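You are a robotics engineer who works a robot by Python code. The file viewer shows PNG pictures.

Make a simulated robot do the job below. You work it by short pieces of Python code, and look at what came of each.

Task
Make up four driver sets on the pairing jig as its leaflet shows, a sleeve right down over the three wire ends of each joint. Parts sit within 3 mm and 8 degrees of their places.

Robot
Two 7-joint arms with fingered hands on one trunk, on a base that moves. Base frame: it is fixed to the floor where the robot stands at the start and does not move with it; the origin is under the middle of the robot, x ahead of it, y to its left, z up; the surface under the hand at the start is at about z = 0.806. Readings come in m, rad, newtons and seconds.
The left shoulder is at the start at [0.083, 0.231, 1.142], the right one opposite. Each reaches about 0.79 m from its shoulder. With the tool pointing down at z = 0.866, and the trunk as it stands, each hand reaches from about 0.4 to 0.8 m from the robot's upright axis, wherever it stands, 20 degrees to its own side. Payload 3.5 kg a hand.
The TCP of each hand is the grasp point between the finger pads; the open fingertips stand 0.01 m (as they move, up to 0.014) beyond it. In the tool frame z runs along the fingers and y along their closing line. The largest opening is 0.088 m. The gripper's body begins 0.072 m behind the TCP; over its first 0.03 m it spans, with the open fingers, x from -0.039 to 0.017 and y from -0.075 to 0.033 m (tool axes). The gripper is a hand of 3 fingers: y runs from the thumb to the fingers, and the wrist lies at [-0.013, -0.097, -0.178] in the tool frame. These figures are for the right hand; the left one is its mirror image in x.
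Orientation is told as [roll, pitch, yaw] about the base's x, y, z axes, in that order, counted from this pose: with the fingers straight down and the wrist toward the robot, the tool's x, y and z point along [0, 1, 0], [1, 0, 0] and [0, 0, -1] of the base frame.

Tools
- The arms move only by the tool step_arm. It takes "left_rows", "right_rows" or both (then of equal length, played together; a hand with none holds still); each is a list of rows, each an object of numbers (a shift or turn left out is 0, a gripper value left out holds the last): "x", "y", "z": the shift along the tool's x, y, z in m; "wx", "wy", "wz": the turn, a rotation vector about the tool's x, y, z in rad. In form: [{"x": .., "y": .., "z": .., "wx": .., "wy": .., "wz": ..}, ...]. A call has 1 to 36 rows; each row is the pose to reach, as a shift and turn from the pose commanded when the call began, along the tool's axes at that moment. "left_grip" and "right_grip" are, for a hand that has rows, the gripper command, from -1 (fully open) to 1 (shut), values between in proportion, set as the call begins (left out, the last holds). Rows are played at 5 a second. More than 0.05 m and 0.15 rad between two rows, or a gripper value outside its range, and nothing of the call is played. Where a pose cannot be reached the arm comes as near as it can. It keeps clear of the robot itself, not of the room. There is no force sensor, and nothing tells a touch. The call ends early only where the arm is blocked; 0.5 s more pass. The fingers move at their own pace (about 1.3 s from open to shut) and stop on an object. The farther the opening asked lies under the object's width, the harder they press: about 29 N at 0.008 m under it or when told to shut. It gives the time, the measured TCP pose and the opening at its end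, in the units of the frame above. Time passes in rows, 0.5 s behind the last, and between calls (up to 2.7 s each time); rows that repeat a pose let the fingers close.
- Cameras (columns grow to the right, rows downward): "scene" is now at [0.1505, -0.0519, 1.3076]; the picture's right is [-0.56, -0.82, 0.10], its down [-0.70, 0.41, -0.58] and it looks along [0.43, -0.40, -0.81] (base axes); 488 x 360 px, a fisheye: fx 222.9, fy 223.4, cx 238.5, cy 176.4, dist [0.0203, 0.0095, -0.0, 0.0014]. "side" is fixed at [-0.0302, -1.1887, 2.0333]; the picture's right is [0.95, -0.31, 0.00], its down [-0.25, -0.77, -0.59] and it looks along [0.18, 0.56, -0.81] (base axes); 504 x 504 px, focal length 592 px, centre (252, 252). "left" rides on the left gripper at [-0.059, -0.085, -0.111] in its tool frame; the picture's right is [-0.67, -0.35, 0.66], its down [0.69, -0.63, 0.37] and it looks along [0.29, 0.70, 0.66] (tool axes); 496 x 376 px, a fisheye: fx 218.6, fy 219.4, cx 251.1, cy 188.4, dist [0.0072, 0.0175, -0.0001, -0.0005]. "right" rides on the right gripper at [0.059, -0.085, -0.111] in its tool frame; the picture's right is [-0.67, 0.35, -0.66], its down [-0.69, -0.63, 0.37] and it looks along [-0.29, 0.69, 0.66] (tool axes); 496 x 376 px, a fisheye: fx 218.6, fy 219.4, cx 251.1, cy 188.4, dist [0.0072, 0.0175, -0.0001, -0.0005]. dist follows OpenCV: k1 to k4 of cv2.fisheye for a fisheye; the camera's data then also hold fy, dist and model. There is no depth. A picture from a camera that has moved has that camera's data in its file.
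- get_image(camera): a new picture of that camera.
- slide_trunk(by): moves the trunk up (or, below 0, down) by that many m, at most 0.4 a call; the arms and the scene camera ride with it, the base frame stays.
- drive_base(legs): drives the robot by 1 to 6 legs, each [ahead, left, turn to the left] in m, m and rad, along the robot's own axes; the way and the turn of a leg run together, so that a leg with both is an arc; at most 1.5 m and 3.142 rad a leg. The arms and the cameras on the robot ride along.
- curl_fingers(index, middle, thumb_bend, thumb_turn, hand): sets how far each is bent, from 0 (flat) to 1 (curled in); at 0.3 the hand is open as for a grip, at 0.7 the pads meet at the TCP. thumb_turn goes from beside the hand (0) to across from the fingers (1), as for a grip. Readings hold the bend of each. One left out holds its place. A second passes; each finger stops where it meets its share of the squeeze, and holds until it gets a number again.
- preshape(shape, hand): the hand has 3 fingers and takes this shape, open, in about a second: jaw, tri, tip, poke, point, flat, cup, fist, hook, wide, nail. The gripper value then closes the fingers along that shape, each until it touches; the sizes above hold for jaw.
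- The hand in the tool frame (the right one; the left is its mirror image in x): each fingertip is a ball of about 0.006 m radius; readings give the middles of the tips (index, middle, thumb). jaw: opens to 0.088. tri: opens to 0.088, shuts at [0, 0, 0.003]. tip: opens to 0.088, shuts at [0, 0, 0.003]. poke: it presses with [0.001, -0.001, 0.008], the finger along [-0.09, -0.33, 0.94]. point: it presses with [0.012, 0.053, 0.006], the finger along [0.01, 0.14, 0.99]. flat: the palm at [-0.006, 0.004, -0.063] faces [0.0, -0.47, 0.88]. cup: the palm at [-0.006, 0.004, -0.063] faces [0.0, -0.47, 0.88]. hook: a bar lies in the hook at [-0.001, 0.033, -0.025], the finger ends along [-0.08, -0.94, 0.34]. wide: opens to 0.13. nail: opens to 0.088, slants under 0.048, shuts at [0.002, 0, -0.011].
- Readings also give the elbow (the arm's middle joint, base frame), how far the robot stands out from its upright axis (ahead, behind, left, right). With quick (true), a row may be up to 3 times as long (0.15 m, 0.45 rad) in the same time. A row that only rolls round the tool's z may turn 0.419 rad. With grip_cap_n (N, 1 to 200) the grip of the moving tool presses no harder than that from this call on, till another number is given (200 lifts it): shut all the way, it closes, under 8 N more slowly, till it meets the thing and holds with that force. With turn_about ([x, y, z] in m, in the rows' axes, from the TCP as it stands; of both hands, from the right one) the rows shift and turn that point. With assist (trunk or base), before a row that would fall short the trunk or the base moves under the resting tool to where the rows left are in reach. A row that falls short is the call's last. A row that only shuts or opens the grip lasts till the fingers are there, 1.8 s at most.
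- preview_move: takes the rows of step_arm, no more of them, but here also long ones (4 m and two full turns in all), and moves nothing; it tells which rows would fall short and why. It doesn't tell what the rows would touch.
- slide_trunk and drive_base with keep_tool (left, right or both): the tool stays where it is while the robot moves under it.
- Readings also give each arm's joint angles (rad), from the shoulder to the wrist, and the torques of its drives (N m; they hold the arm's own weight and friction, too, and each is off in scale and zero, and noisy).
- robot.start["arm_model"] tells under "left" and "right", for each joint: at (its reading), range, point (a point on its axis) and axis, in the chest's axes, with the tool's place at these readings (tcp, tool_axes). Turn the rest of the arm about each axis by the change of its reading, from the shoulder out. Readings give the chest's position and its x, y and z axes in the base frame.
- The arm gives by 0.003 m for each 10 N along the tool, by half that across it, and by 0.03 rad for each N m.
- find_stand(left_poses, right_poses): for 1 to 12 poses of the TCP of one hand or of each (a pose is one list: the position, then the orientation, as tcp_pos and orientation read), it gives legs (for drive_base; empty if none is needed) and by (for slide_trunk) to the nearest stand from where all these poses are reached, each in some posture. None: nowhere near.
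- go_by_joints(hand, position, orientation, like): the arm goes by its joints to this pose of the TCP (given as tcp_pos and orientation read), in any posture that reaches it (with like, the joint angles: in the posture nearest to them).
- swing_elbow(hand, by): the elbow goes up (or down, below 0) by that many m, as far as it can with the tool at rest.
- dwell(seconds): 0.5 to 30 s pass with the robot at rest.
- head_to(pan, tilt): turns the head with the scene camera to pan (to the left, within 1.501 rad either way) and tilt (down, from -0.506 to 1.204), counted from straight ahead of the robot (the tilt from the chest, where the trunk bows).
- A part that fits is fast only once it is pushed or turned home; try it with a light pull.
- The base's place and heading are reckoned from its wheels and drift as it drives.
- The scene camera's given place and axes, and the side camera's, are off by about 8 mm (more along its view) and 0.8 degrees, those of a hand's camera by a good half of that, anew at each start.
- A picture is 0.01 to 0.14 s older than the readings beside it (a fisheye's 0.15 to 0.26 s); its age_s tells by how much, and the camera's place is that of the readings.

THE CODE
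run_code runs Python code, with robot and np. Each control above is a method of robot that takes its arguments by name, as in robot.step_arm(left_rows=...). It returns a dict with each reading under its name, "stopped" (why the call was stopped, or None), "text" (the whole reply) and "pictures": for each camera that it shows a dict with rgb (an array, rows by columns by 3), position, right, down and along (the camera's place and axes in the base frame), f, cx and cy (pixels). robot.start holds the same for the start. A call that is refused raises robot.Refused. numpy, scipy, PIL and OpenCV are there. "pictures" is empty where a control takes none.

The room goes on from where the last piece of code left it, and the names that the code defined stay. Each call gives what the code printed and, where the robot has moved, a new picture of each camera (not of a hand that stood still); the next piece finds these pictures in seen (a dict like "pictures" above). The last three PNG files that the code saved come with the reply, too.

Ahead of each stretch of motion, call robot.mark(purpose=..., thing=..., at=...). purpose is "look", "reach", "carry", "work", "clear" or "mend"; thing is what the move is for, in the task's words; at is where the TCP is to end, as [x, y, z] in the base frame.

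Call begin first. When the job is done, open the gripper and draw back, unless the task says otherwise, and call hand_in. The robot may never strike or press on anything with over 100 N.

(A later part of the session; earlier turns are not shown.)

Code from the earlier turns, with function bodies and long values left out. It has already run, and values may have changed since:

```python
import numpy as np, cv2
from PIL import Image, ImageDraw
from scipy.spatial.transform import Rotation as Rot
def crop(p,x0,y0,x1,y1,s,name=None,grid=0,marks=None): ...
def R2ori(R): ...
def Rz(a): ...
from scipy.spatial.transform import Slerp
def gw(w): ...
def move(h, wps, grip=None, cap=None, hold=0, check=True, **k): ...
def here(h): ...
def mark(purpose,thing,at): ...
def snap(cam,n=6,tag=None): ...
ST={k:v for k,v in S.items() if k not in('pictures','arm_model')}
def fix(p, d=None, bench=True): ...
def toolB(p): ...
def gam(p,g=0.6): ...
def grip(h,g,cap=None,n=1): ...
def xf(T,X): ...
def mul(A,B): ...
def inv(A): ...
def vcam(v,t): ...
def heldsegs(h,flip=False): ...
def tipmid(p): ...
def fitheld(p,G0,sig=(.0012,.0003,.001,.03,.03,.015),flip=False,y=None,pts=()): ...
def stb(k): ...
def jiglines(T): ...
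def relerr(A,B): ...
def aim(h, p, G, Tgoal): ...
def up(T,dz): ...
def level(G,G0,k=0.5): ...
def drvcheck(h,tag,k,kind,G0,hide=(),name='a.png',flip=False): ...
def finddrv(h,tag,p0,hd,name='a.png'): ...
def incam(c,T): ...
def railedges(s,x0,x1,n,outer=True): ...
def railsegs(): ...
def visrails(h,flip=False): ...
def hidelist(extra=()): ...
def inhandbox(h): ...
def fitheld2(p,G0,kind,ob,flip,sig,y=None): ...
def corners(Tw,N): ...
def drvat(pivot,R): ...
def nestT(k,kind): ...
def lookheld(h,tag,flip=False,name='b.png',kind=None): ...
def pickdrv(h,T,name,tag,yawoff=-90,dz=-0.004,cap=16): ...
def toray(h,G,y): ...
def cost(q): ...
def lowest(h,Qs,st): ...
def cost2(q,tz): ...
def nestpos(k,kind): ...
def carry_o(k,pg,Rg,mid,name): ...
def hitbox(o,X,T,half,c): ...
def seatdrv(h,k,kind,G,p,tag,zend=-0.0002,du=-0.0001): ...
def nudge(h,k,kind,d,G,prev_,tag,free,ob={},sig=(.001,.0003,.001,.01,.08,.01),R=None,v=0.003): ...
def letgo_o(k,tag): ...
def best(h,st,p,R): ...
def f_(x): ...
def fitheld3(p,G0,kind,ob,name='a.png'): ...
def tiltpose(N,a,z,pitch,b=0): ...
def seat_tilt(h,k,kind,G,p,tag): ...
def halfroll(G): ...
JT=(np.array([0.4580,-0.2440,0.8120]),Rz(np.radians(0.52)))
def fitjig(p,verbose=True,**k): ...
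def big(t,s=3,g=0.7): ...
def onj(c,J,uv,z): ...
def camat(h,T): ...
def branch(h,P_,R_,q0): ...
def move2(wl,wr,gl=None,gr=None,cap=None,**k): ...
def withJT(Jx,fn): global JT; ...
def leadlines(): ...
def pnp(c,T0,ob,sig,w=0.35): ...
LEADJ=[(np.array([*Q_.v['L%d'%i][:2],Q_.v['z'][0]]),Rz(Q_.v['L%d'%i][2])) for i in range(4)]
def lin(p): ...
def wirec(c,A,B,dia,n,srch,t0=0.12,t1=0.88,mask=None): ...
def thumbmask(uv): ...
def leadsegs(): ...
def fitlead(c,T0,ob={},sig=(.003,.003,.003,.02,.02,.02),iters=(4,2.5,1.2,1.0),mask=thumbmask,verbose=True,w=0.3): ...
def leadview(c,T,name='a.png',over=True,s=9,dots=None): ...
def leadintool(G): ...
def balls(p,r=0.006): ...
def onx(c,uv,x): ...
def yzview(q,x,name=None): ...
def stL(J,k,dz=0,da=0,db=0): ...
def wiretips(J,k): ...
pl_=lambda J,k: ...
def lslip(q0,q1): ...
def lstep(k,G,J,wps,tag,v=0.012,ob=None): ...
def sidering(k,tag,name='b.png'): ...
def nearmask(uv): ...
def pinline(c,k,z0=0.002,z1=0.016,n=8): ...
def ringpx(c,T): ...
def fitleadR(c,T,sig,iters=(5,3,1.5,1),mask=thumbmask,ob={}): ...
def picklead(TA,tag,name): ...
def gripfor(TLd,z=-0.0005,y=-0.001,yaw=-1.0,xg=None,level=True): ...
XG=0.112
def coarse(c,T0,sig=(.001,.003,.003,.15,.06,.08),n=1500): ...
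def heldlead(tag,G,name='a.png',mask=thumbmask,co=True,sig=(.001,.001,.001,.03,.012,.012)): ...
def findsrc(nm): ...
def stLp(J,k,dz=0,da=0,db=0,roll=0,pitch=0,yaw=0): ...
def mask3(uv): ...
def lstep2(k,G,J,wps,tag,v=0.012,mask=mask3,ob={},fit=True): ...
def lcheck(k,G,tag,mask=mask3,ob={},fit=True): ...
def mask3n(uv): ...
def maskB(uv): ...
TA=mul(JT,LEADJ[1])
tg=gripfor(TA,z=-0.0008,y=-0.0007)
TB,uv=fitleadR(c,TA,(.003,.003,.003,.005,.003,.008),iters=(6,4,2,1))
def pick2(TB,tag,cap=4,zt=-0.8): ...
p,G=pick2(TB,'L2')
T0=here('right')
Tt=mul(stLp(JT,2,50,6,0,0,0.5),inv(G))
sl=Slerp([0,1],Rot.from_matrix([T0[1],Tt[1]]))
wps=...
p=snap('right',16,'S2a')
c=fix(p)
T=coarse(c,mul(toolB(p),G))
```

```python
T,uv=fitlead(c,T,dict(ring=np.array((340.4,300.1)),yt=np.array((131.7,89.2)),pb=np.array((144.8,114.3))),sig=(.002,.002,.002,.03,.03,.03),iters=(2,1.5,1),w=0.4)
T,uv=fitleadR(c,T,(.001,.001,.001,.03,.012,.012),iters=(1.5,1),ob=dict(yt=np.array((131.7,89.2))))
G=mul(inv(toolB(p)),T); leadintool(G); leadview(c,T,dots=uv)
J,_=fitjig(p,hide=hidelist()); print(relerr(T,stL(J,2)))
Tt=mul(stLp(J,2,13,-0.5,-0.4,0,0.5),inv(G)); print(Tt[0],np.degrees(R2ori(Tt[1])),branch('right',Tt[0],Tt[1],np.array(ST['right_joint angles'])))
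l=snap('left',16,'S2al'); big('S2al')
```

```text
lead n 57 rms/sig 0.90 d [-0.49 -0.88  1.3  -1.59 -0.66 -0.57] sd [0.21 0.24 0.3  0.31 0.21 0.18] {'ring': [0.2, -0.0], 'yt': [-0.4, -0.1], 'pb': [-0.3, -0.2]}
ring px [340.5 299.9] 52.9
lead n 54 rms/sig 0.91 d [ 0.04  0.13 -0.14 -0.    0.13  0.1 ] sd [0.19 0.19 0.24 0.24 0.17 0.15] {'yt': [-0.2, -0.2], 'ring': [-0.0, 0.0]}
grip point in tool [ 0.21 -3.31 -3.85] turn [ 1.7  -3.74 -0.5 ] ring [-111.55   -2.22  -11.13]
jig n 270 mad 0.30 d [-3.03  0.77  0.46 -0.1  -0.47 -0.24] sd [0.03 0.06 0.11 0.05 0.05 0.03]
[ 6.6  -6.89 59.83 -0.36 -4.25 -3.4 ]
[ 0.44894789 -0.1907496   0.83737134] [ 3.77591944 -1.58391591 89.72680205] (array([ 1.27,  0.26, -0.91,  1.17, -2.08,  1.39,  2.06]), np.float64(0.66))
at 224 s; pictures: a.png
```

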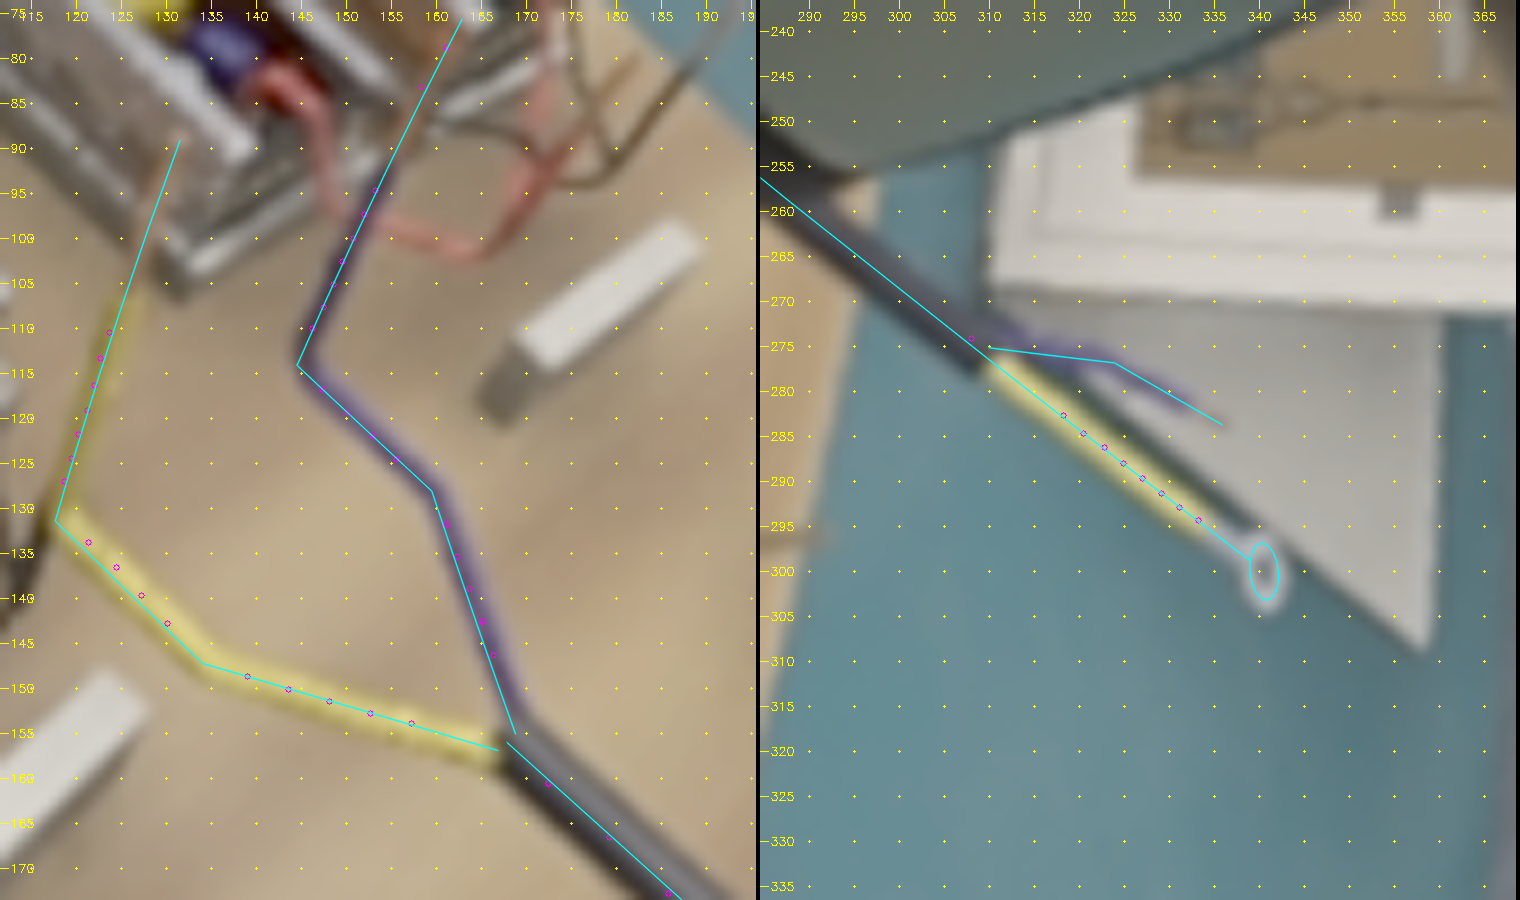

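```python
mark('carry','lead',Tt[0])
def mask2n(uv): return thumbmask(uv) or (uv[1]<122 and uv[0]<165) or (uv[0]<128 and uv[1]<142)
p,J,G2=lstep2(2,G,J,[(36,2.5,-0.4,0,0.5),(22,1.2,-0.4,0,0.5),(13,-0.3,-0.4,0,0.5)],'S2b',mask=mask2n)
```

```text
right bench [ 0.4506 -0.1911  0.837 ] rpy [ 3.5 -1.5 89.3] open 0.0002 q [1.27, 0.28, -0.92, 1.22, -2.08, 1.38, 2.11] elb [ 0.28 -0.52  0.99]
jig n 224 mad 0.40 d [-1.11  1.35 -0.18 -0.05 -0.42 -0.39] sd [0.04 0.06 0.09 0.05 0.05 0.03]
no slip [-0.78 -1.38 14.01 -0.16  0.19 -0.23]
ring px [338.2 296.8] 25.1
lead n 29 rms/sig 1.02 d [-0.    0.92 -1.16 -0.2   1.25  1.01] sd [0.34 0.56 0.7  0.97 0.42 0.34] {'ring': [-0.1, 0.5]}
grip point in tool [ 0.21 -2.29 -2.79] turn [ 1.79 -2.77 -1.55] ring [-111.62    0.82   -8.15]
refit [-0.87  1.74 11.12 -0.2   1.14  0.83]
side: ring pred [329.29 244.41] pin [[328.6, 250.74], [329.16, 247.61], [329.54, 245.5]]
left: ring pred [318.48 192.27] pin [[328.06, 202.45], [322.58, 196.83], [318.8, 192.98]]
at 226 s; pictures: scene, right, side, a.png, b.png
```

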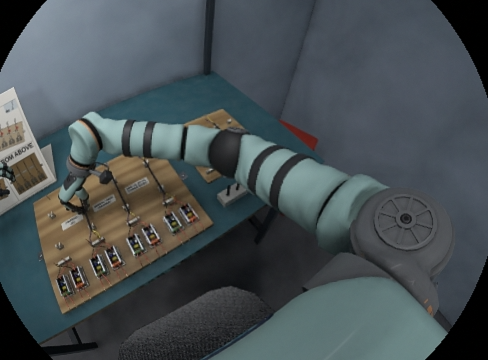

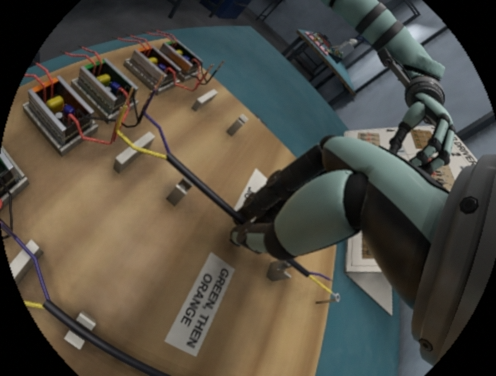

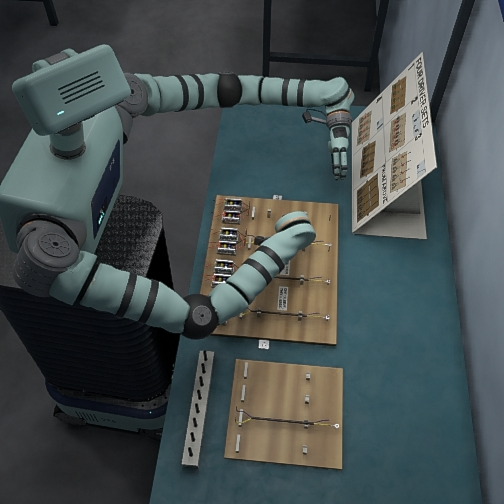

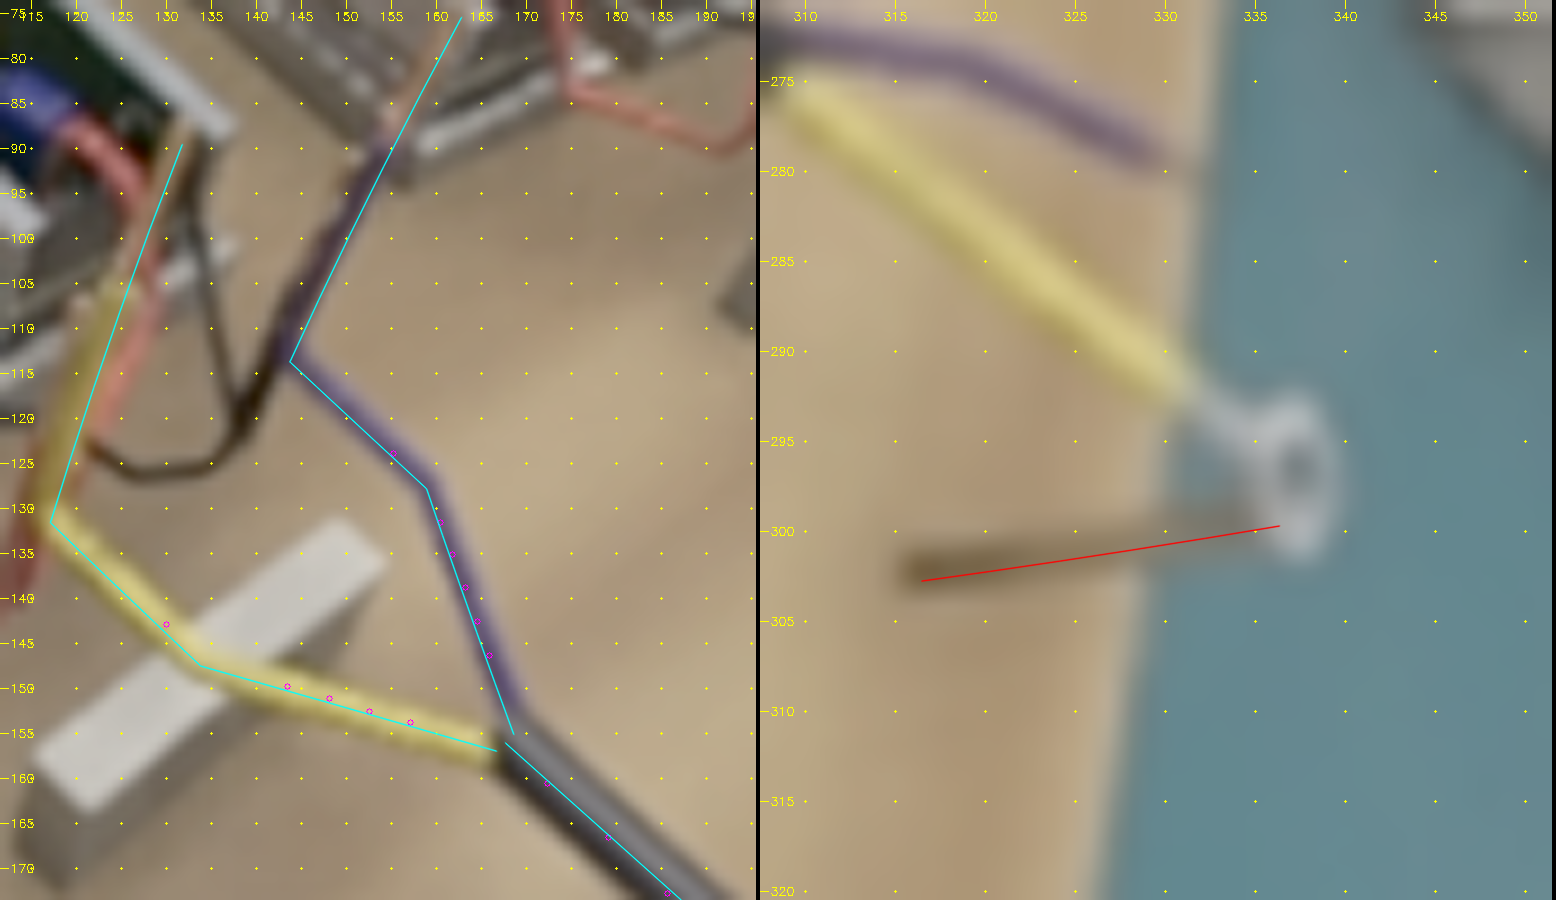

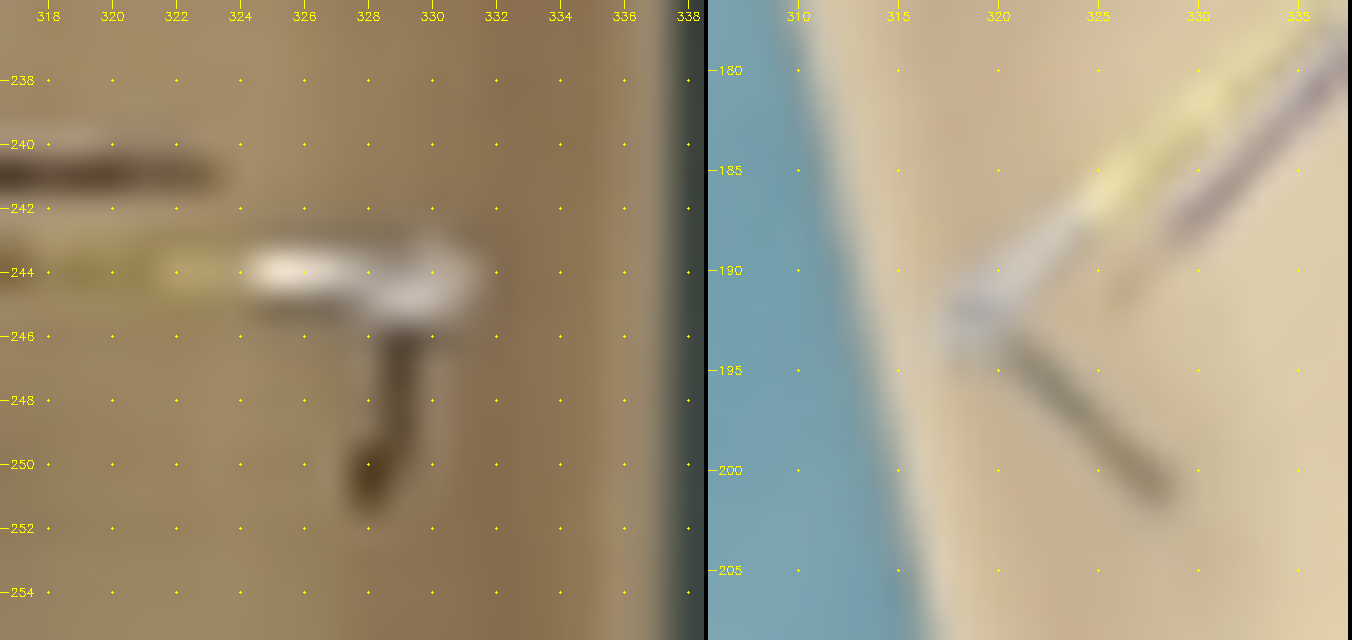

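```python
c=fix(p); T=mul(toolB(p),G2)
T,uv=fitlead(c,T,dict(ring=np.array((337.4,296.6)),yt=np.array((132,88.3)),yb=np.array((117.6,130.8)),pb=np.array((144.2,113.2))),sig=(.001,.001,.001,.03,.02,.02),iters=(1.5,1),w=0.3,mask=mask2n)
G=mul(inv(toolB(p)),T); leadintool(G); e=relerr(T,stL(J,2)); print(e)
p,J,G2=lstep2(2,G,J,[(max(e[2],10.8),e[0],-0.2,e[3],e[4])],'S2c',mask=mask2n)
```

```text
lead n 35 rms/sig 1.14 d [-0.08  0.1  -0.09 -0.44  0.3   0.18] sd [0.23 0.26 0.31 0.34 0.22 0.18] {'ring': [0.0, 0.3], 'yt': [0.3, 0.5], 'yb': [-0.7, 0.3], 'pb': [-0.7, 0.1]}
grip point in tool [ 0.28 -2.19 -2.69] turn [ 2.23 -2.47 -1.71] ring [-111.56    1.25   -7.44]
[-0.98  2.19 10.42 -0.63  1.45  1.01]
right bench [ 0.4509 -0.1896  0.8366] rpy [ 3.6 -1.4 89. ] open 0.0002 q [1.27, 0.28, -0.92, 1.23, -2.09, 1.37, 2.12] elb [ 0.29 -0.51  1.  ]
jig n 226 mad 0.41 d [-1.51  2.48  0.02 -0.04 -0.44 -0.26] sd [0.04 0.06 0.08 0.05 0.05 0.03]
no slip [-0.36  1.31  9.6  -0.7   1.53  0.51]
ring px [338.3 296.4] 35.9
lead n 29 rms/sig 0.89 d [-0.04  0.02 -0.04  0.39  0.03  0.03] sd [0.31 0.36 0.44 0.93 0.27 0.23] {'ring': [0.0, 0.0]}
grip point in tool [ 0.13 -2.24 -2.72] turn [ 1.24 -2.84 -1.97] ring [-111.66    1.67   -8.22]
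refit [-0.19  1.71 10.38  0.3   1.14  0.74]
side: ring pred [329.53 244.62] pin [[328.6, 250.74], [329.16, 247.61], [329.54, 245.5]]
left: ring pred [318.48 192.91] pin [[328.09, 202.49], [322.61, 196.87], [318.83, 193.02]]
at 226 s; pictures: scene, side, a.png, b.png
```

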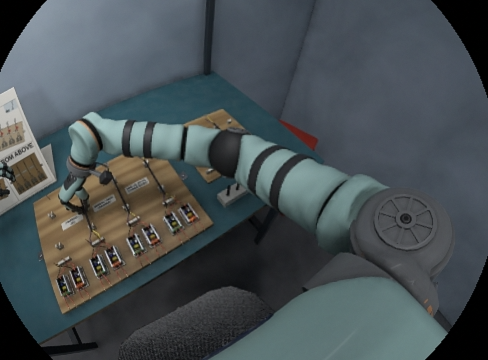

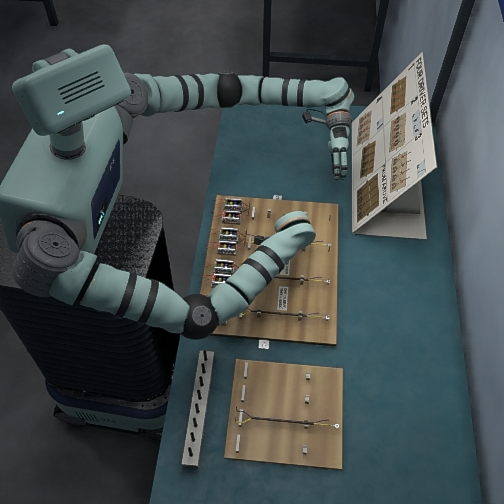

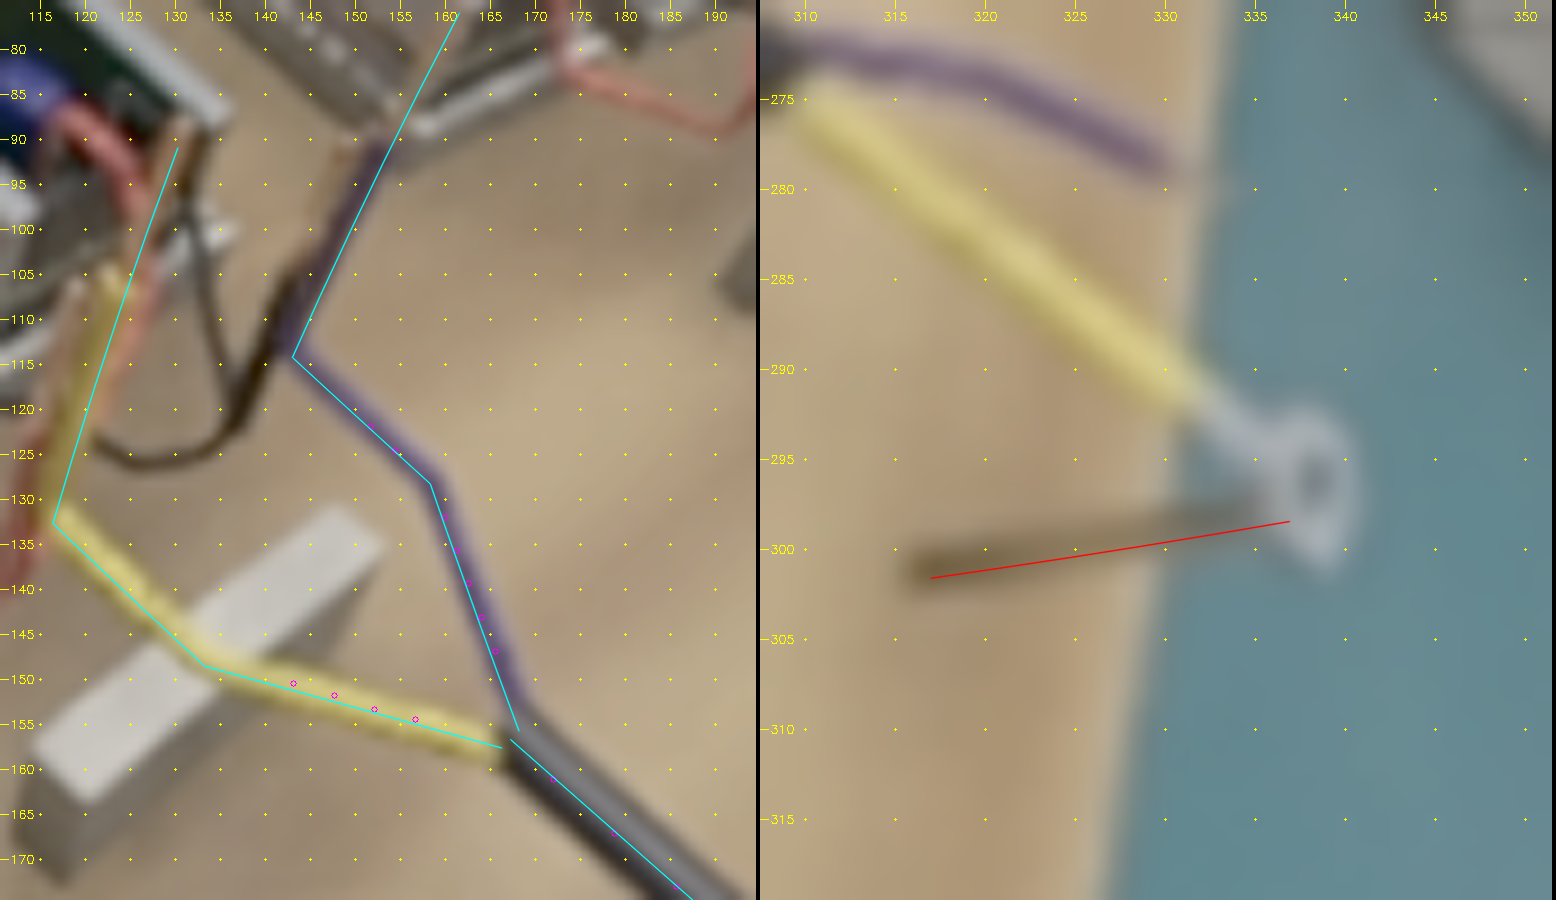

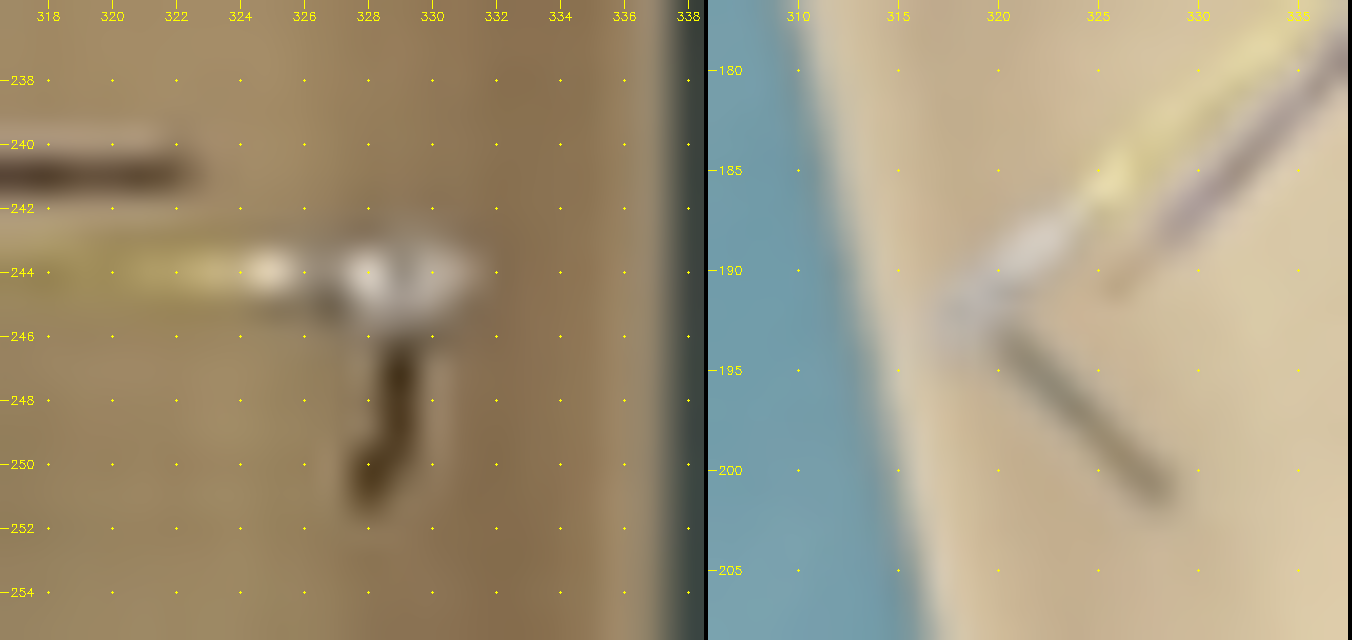

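```python
T0=here('right'); tgt=(T0[0]+[-0.0003,0,0.0003],Rz(np.radians(-0.75))@T0[1]); print(np.degrees(R2ori(tgt[1])))
move('right',[tgt],v=0.004)
p,J,G2=lcheck(2,G2,'S2d',mask2n)
```

```text
[ 3.56605288 -1.41426712 88.22872355]
right bench [ 0.4485 -0.192   0.8369] rpy [ 3.6 -1.3 88.1] open 0.0002 q [1.26, 0.29, -0.92, 1.24, -2.1, 1.37, 2.15] elb [ 0.29 -0.52  0.99]
jig n 230 mad 0.42 d [-2.51  0.69 -0.66 -0.03 -0.46 -0.34] sd [0.04 0.06 0.09 0.05 0.04 0.03]
no slip [-1.59 -0.35 11.22  0.19  1.2  -0.08]
ring px [339.  295.1] 33.4
lead n 30 rms/sig 0.95 d [-0.03  0.37 -0.5  -0.19  0.3   0.21] sd [0.3  0.38 0.48 0.88 0.3  0.23] {'ring': [0.1, -0.0]}
grip point in tool [ 0.15 -1.73 -2.16] turn [ 1.93 -3.48 -2.3 ] ring [-111.55    2.88   -8.87]
refit [-1.61  0.84 11.9  -0.5   0.57  0.26]
side: ring pred [329.02 244.5 ] pin [[328.6, 250.74], [329.16, 247.61], [329.54, 245.5]]
left: ring pred [318.43 191.41] pin [[328.04, 202.54], [322.56, 196.92], [318.77, 193.07]]
at 227 s; pictures: scene, side, a.png, b.png
```

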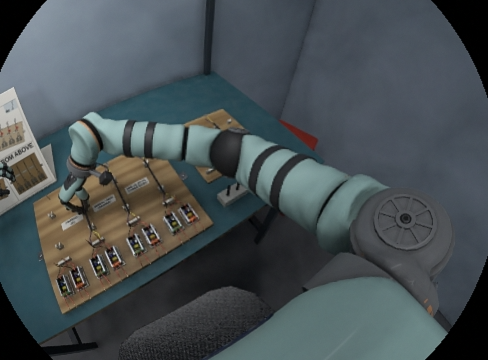

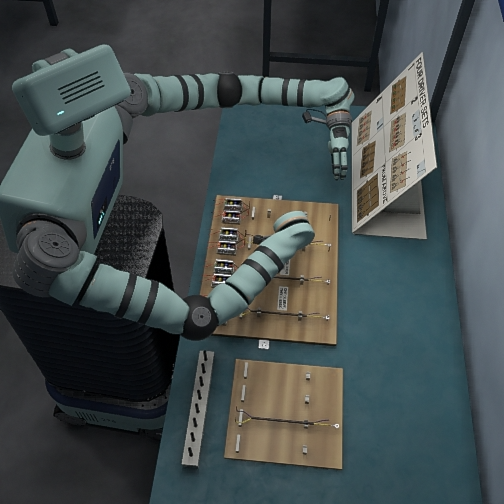

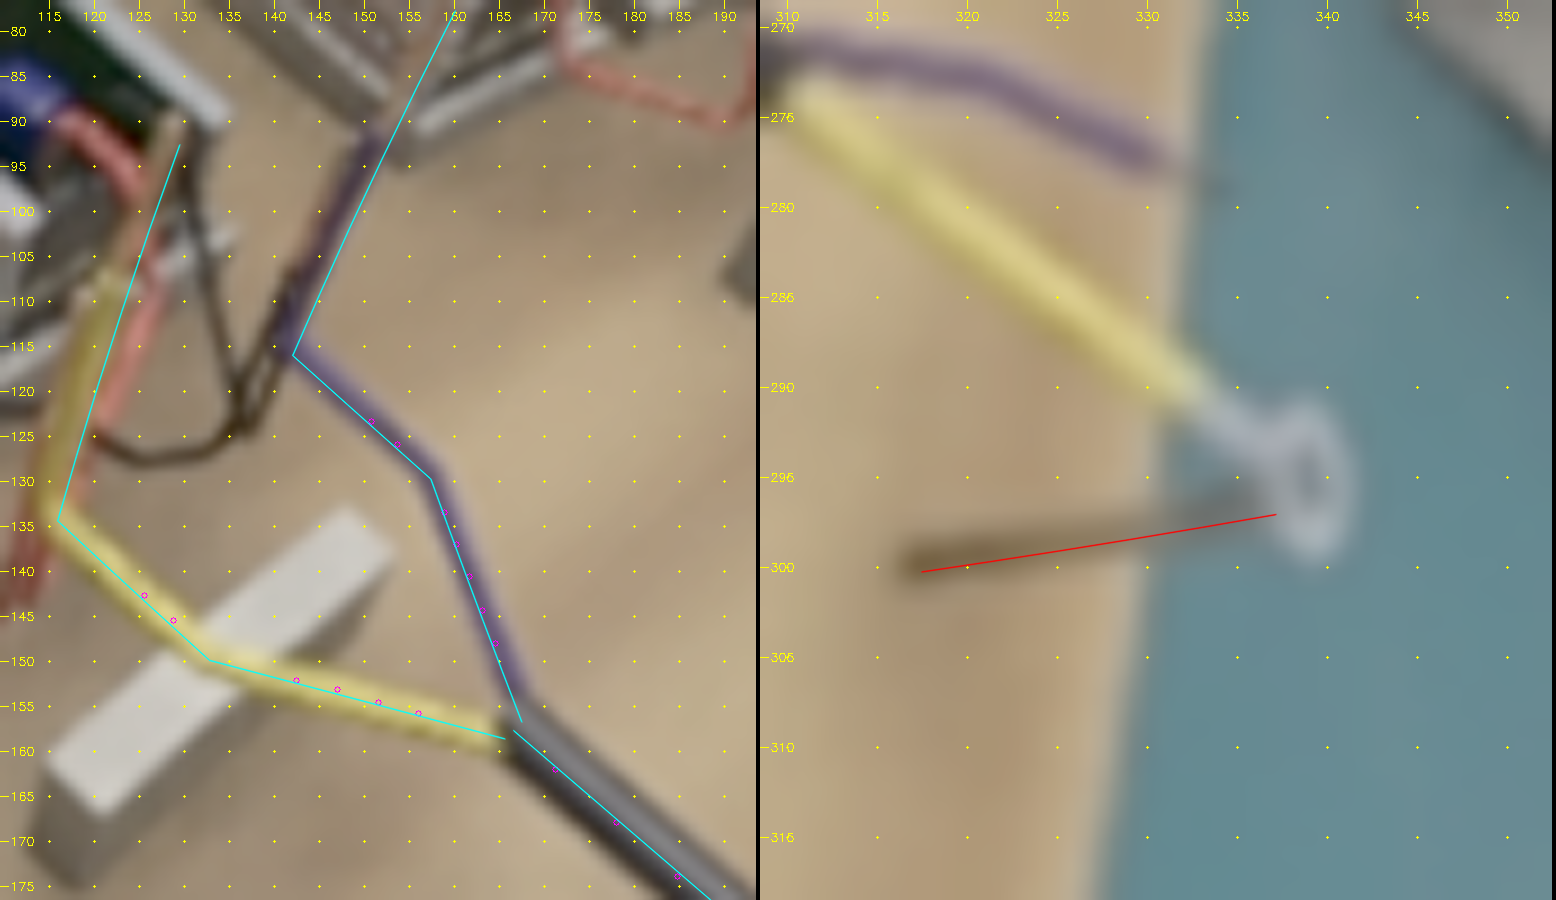

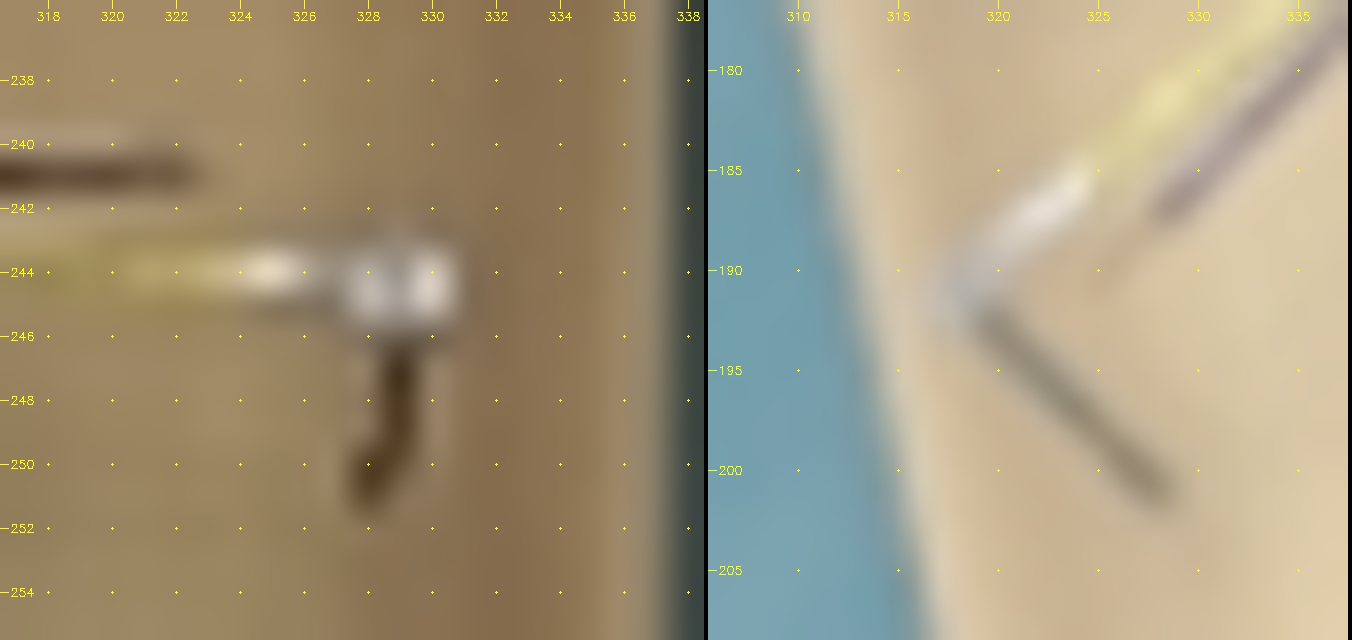

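```python
T0=here('right'); wps=[(T0[0]+[0.0002,-0.0008,-0.0008],T0[1]),(T0[0]+[0.0002,-0.0008,-0.0055],T0[1])]
move('right',wps,v=0.002)
p,J,G2=lcheck(2,G2,'S2e',mask2n)
```

```text
right bench [ 0.4508 -0.1904  0.8311] rpy [ 3.6 -1.4 88.1] open 0.0002 q [1.26, 0.28, -0.92, 1.22, -2.09, 1.36, 2.13] elb [ 0.28 -0.52  0.99]
jig n 220 mad 0.45 d [-0.9   2.15 -0.56  0.03 -0.42 -0.25] sd [0.04 0.06 0.09 0.05 0.05 0.03]
no slip [-0.96  0.69  6.06 -0.48  0.57  0.2 ]
ring px [339.3 295.6] 37.0
lead n 32 rms/sig 1.14 d [-0.08  0.02 -0.01  0.3  -0.08 -0.06] sd [0.3  0.34 0.44 0.87 0.28 0.22] {'ring': [-0.0, 0.0]}
grip point in tool [ 0.36 -1.79 -2.24] turn [ 1.18 -3.65 -2.02] ring [-111.34    2.22   -9.32]
refit [-1.16  0.03  6.51  0.26  0.39 -0.11]
side: ring pred [328.97 246.04] pin [[328.6, 250.74], [329.16, 247.61], [329.54, 245.5]]
left: ring pred [320.43 193.64] pin [[328.04, 202.51], [322.56, 196.89], [318.77, 193.04]]
at 228 s; pictures: scene, right, side, a.png, b.png
```

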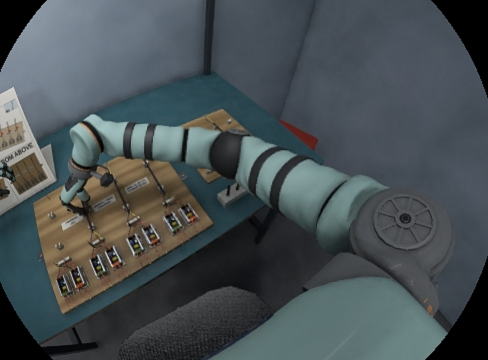

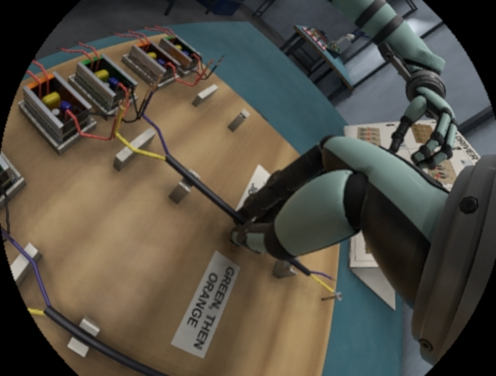

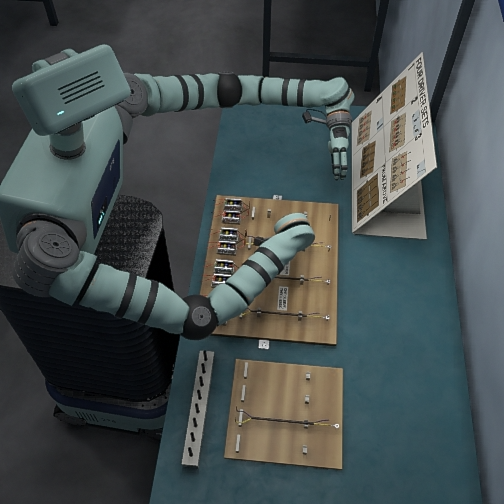

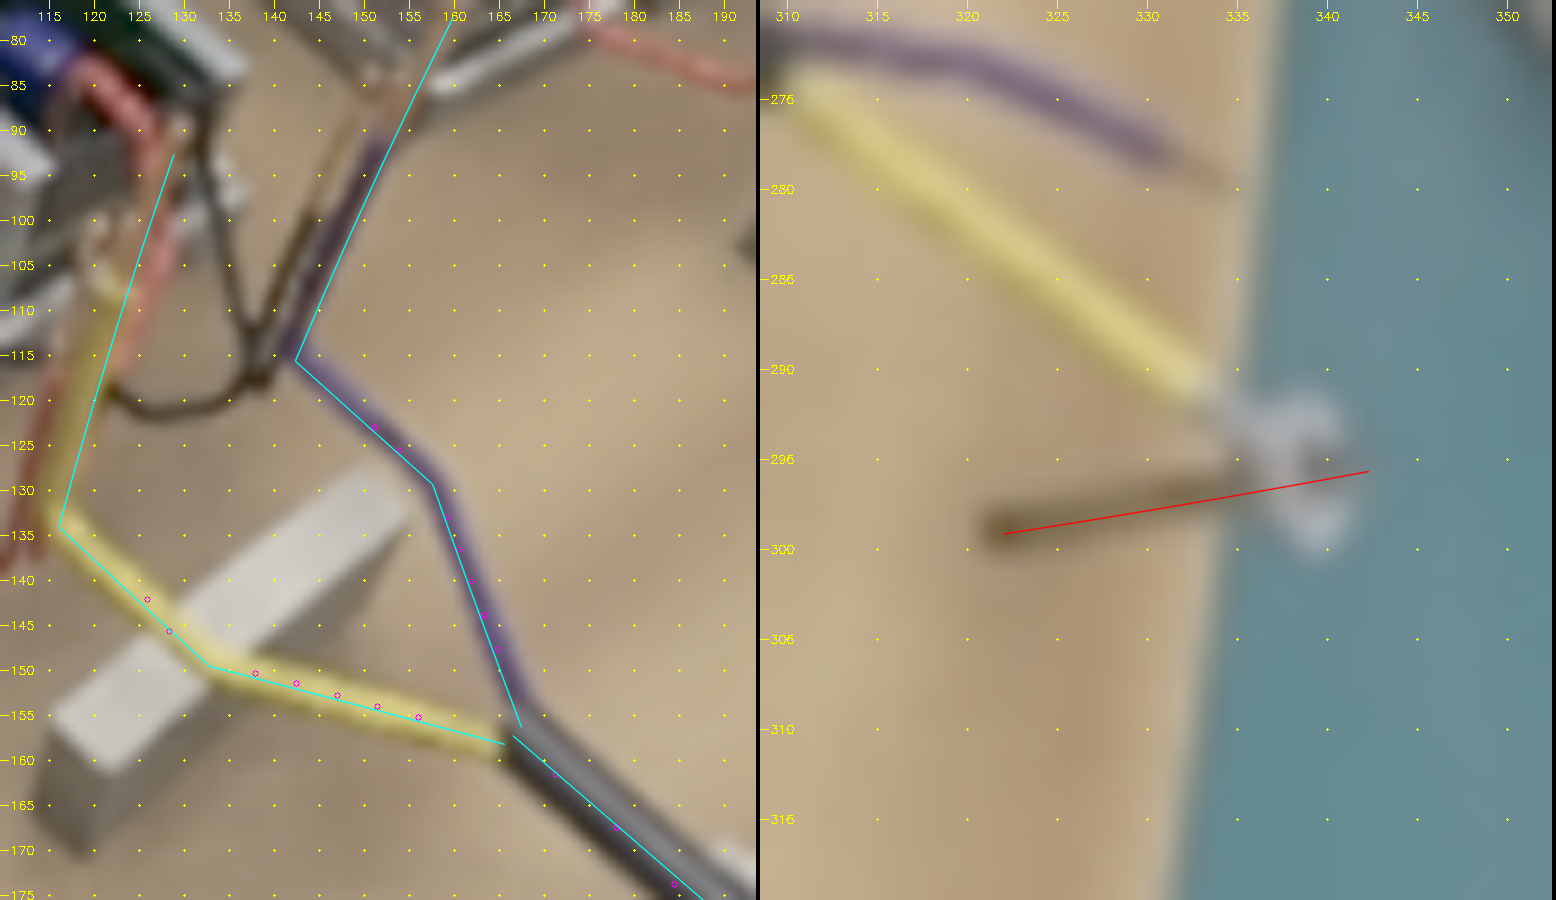

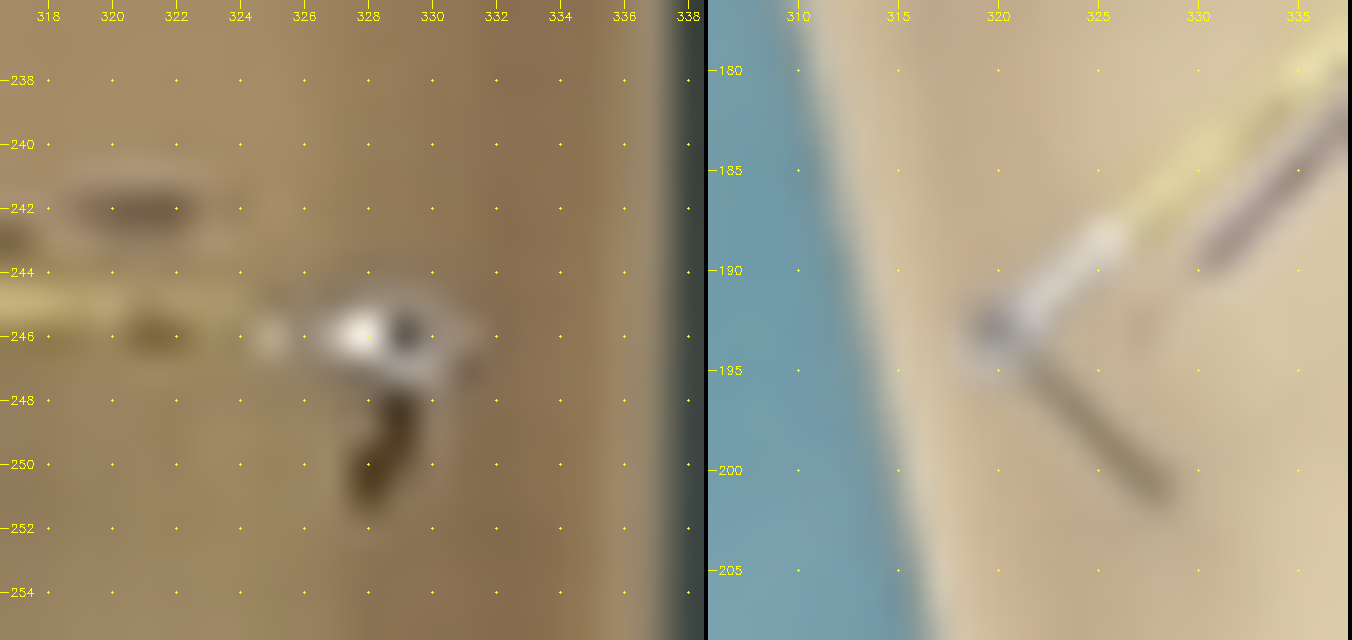

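```python
T0=here('right'); move('right',[(T0[0]+[0,0,-0.0035],T0[1])],v=0.003)
q=snap('right',8,'S2f'); Jq,_=fitjig(q,hide=hidelist()); e=relerr(mul(toolB(q),G2),stL(Jq,2)); print(e)
mark('clear','lead',T0[0]+[0,0,0.03])
grip('right',gw(0.0135))
p=snap('right',16,'S2g'); c=fix(p); J,_=fitjig(p,hide=hidelist()); leadview(c,stLp(J,2,1.2,-1.1,0.0))
print([(xf(inv(J),xf(toolB(p),t))*1e3).round(1) for t in np.array(ST['right_fingertips'])])
Image.fromarray(crop(gam(p,0.7),90,60,360,320,4)).save('b.png')
```

```text
right bench [ 0.4508 -0.1897  0.8271] rpy [ 3.6 -1.4 88.1] open 0.0002 q [1.25, 0.28, -0.92, 1.22, -2.09, 1.36, 2.13] elb [ 0.29 -0.51  0.99]
jig n 220 mad 0.43 d [-1.33  3.48 -1.11  0.02 -0.51 -0.34] sd [0.04 0.06 0.08 0.05 0.04 0.03]
[-0.74 -0.3   2.89  0.26  0.4  -0.07]
right bench [ 0.4512 -0.1898  0.8271] rpy [ 3.6 -1.4 88. ] open 0.0129 q [1.25, 0.28, -0.92, 1.22, -2.09, 1.36, 2.13] elb [ 0.29 -0.51  0.99]
[[0.0042, 0.0132, 0.0048], [-0.0085, 0.0119, 0.0026], [0.0005, -0.013, 0.0017]]
jig n 220 mad 0.41 d [-1.6   3.3  -0.39  0.   -0.5  -0.36] sd [0.04 0.06 0.08 0.04 0.04 0.03]
[array([-8.6, 65.3, 10.1]), array([ 4.1, 63.5, 11.3]), array([-5.7, 38.9, 12.3])]
at 231 s; pictures: scene, right, side, a.png, b.png
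```

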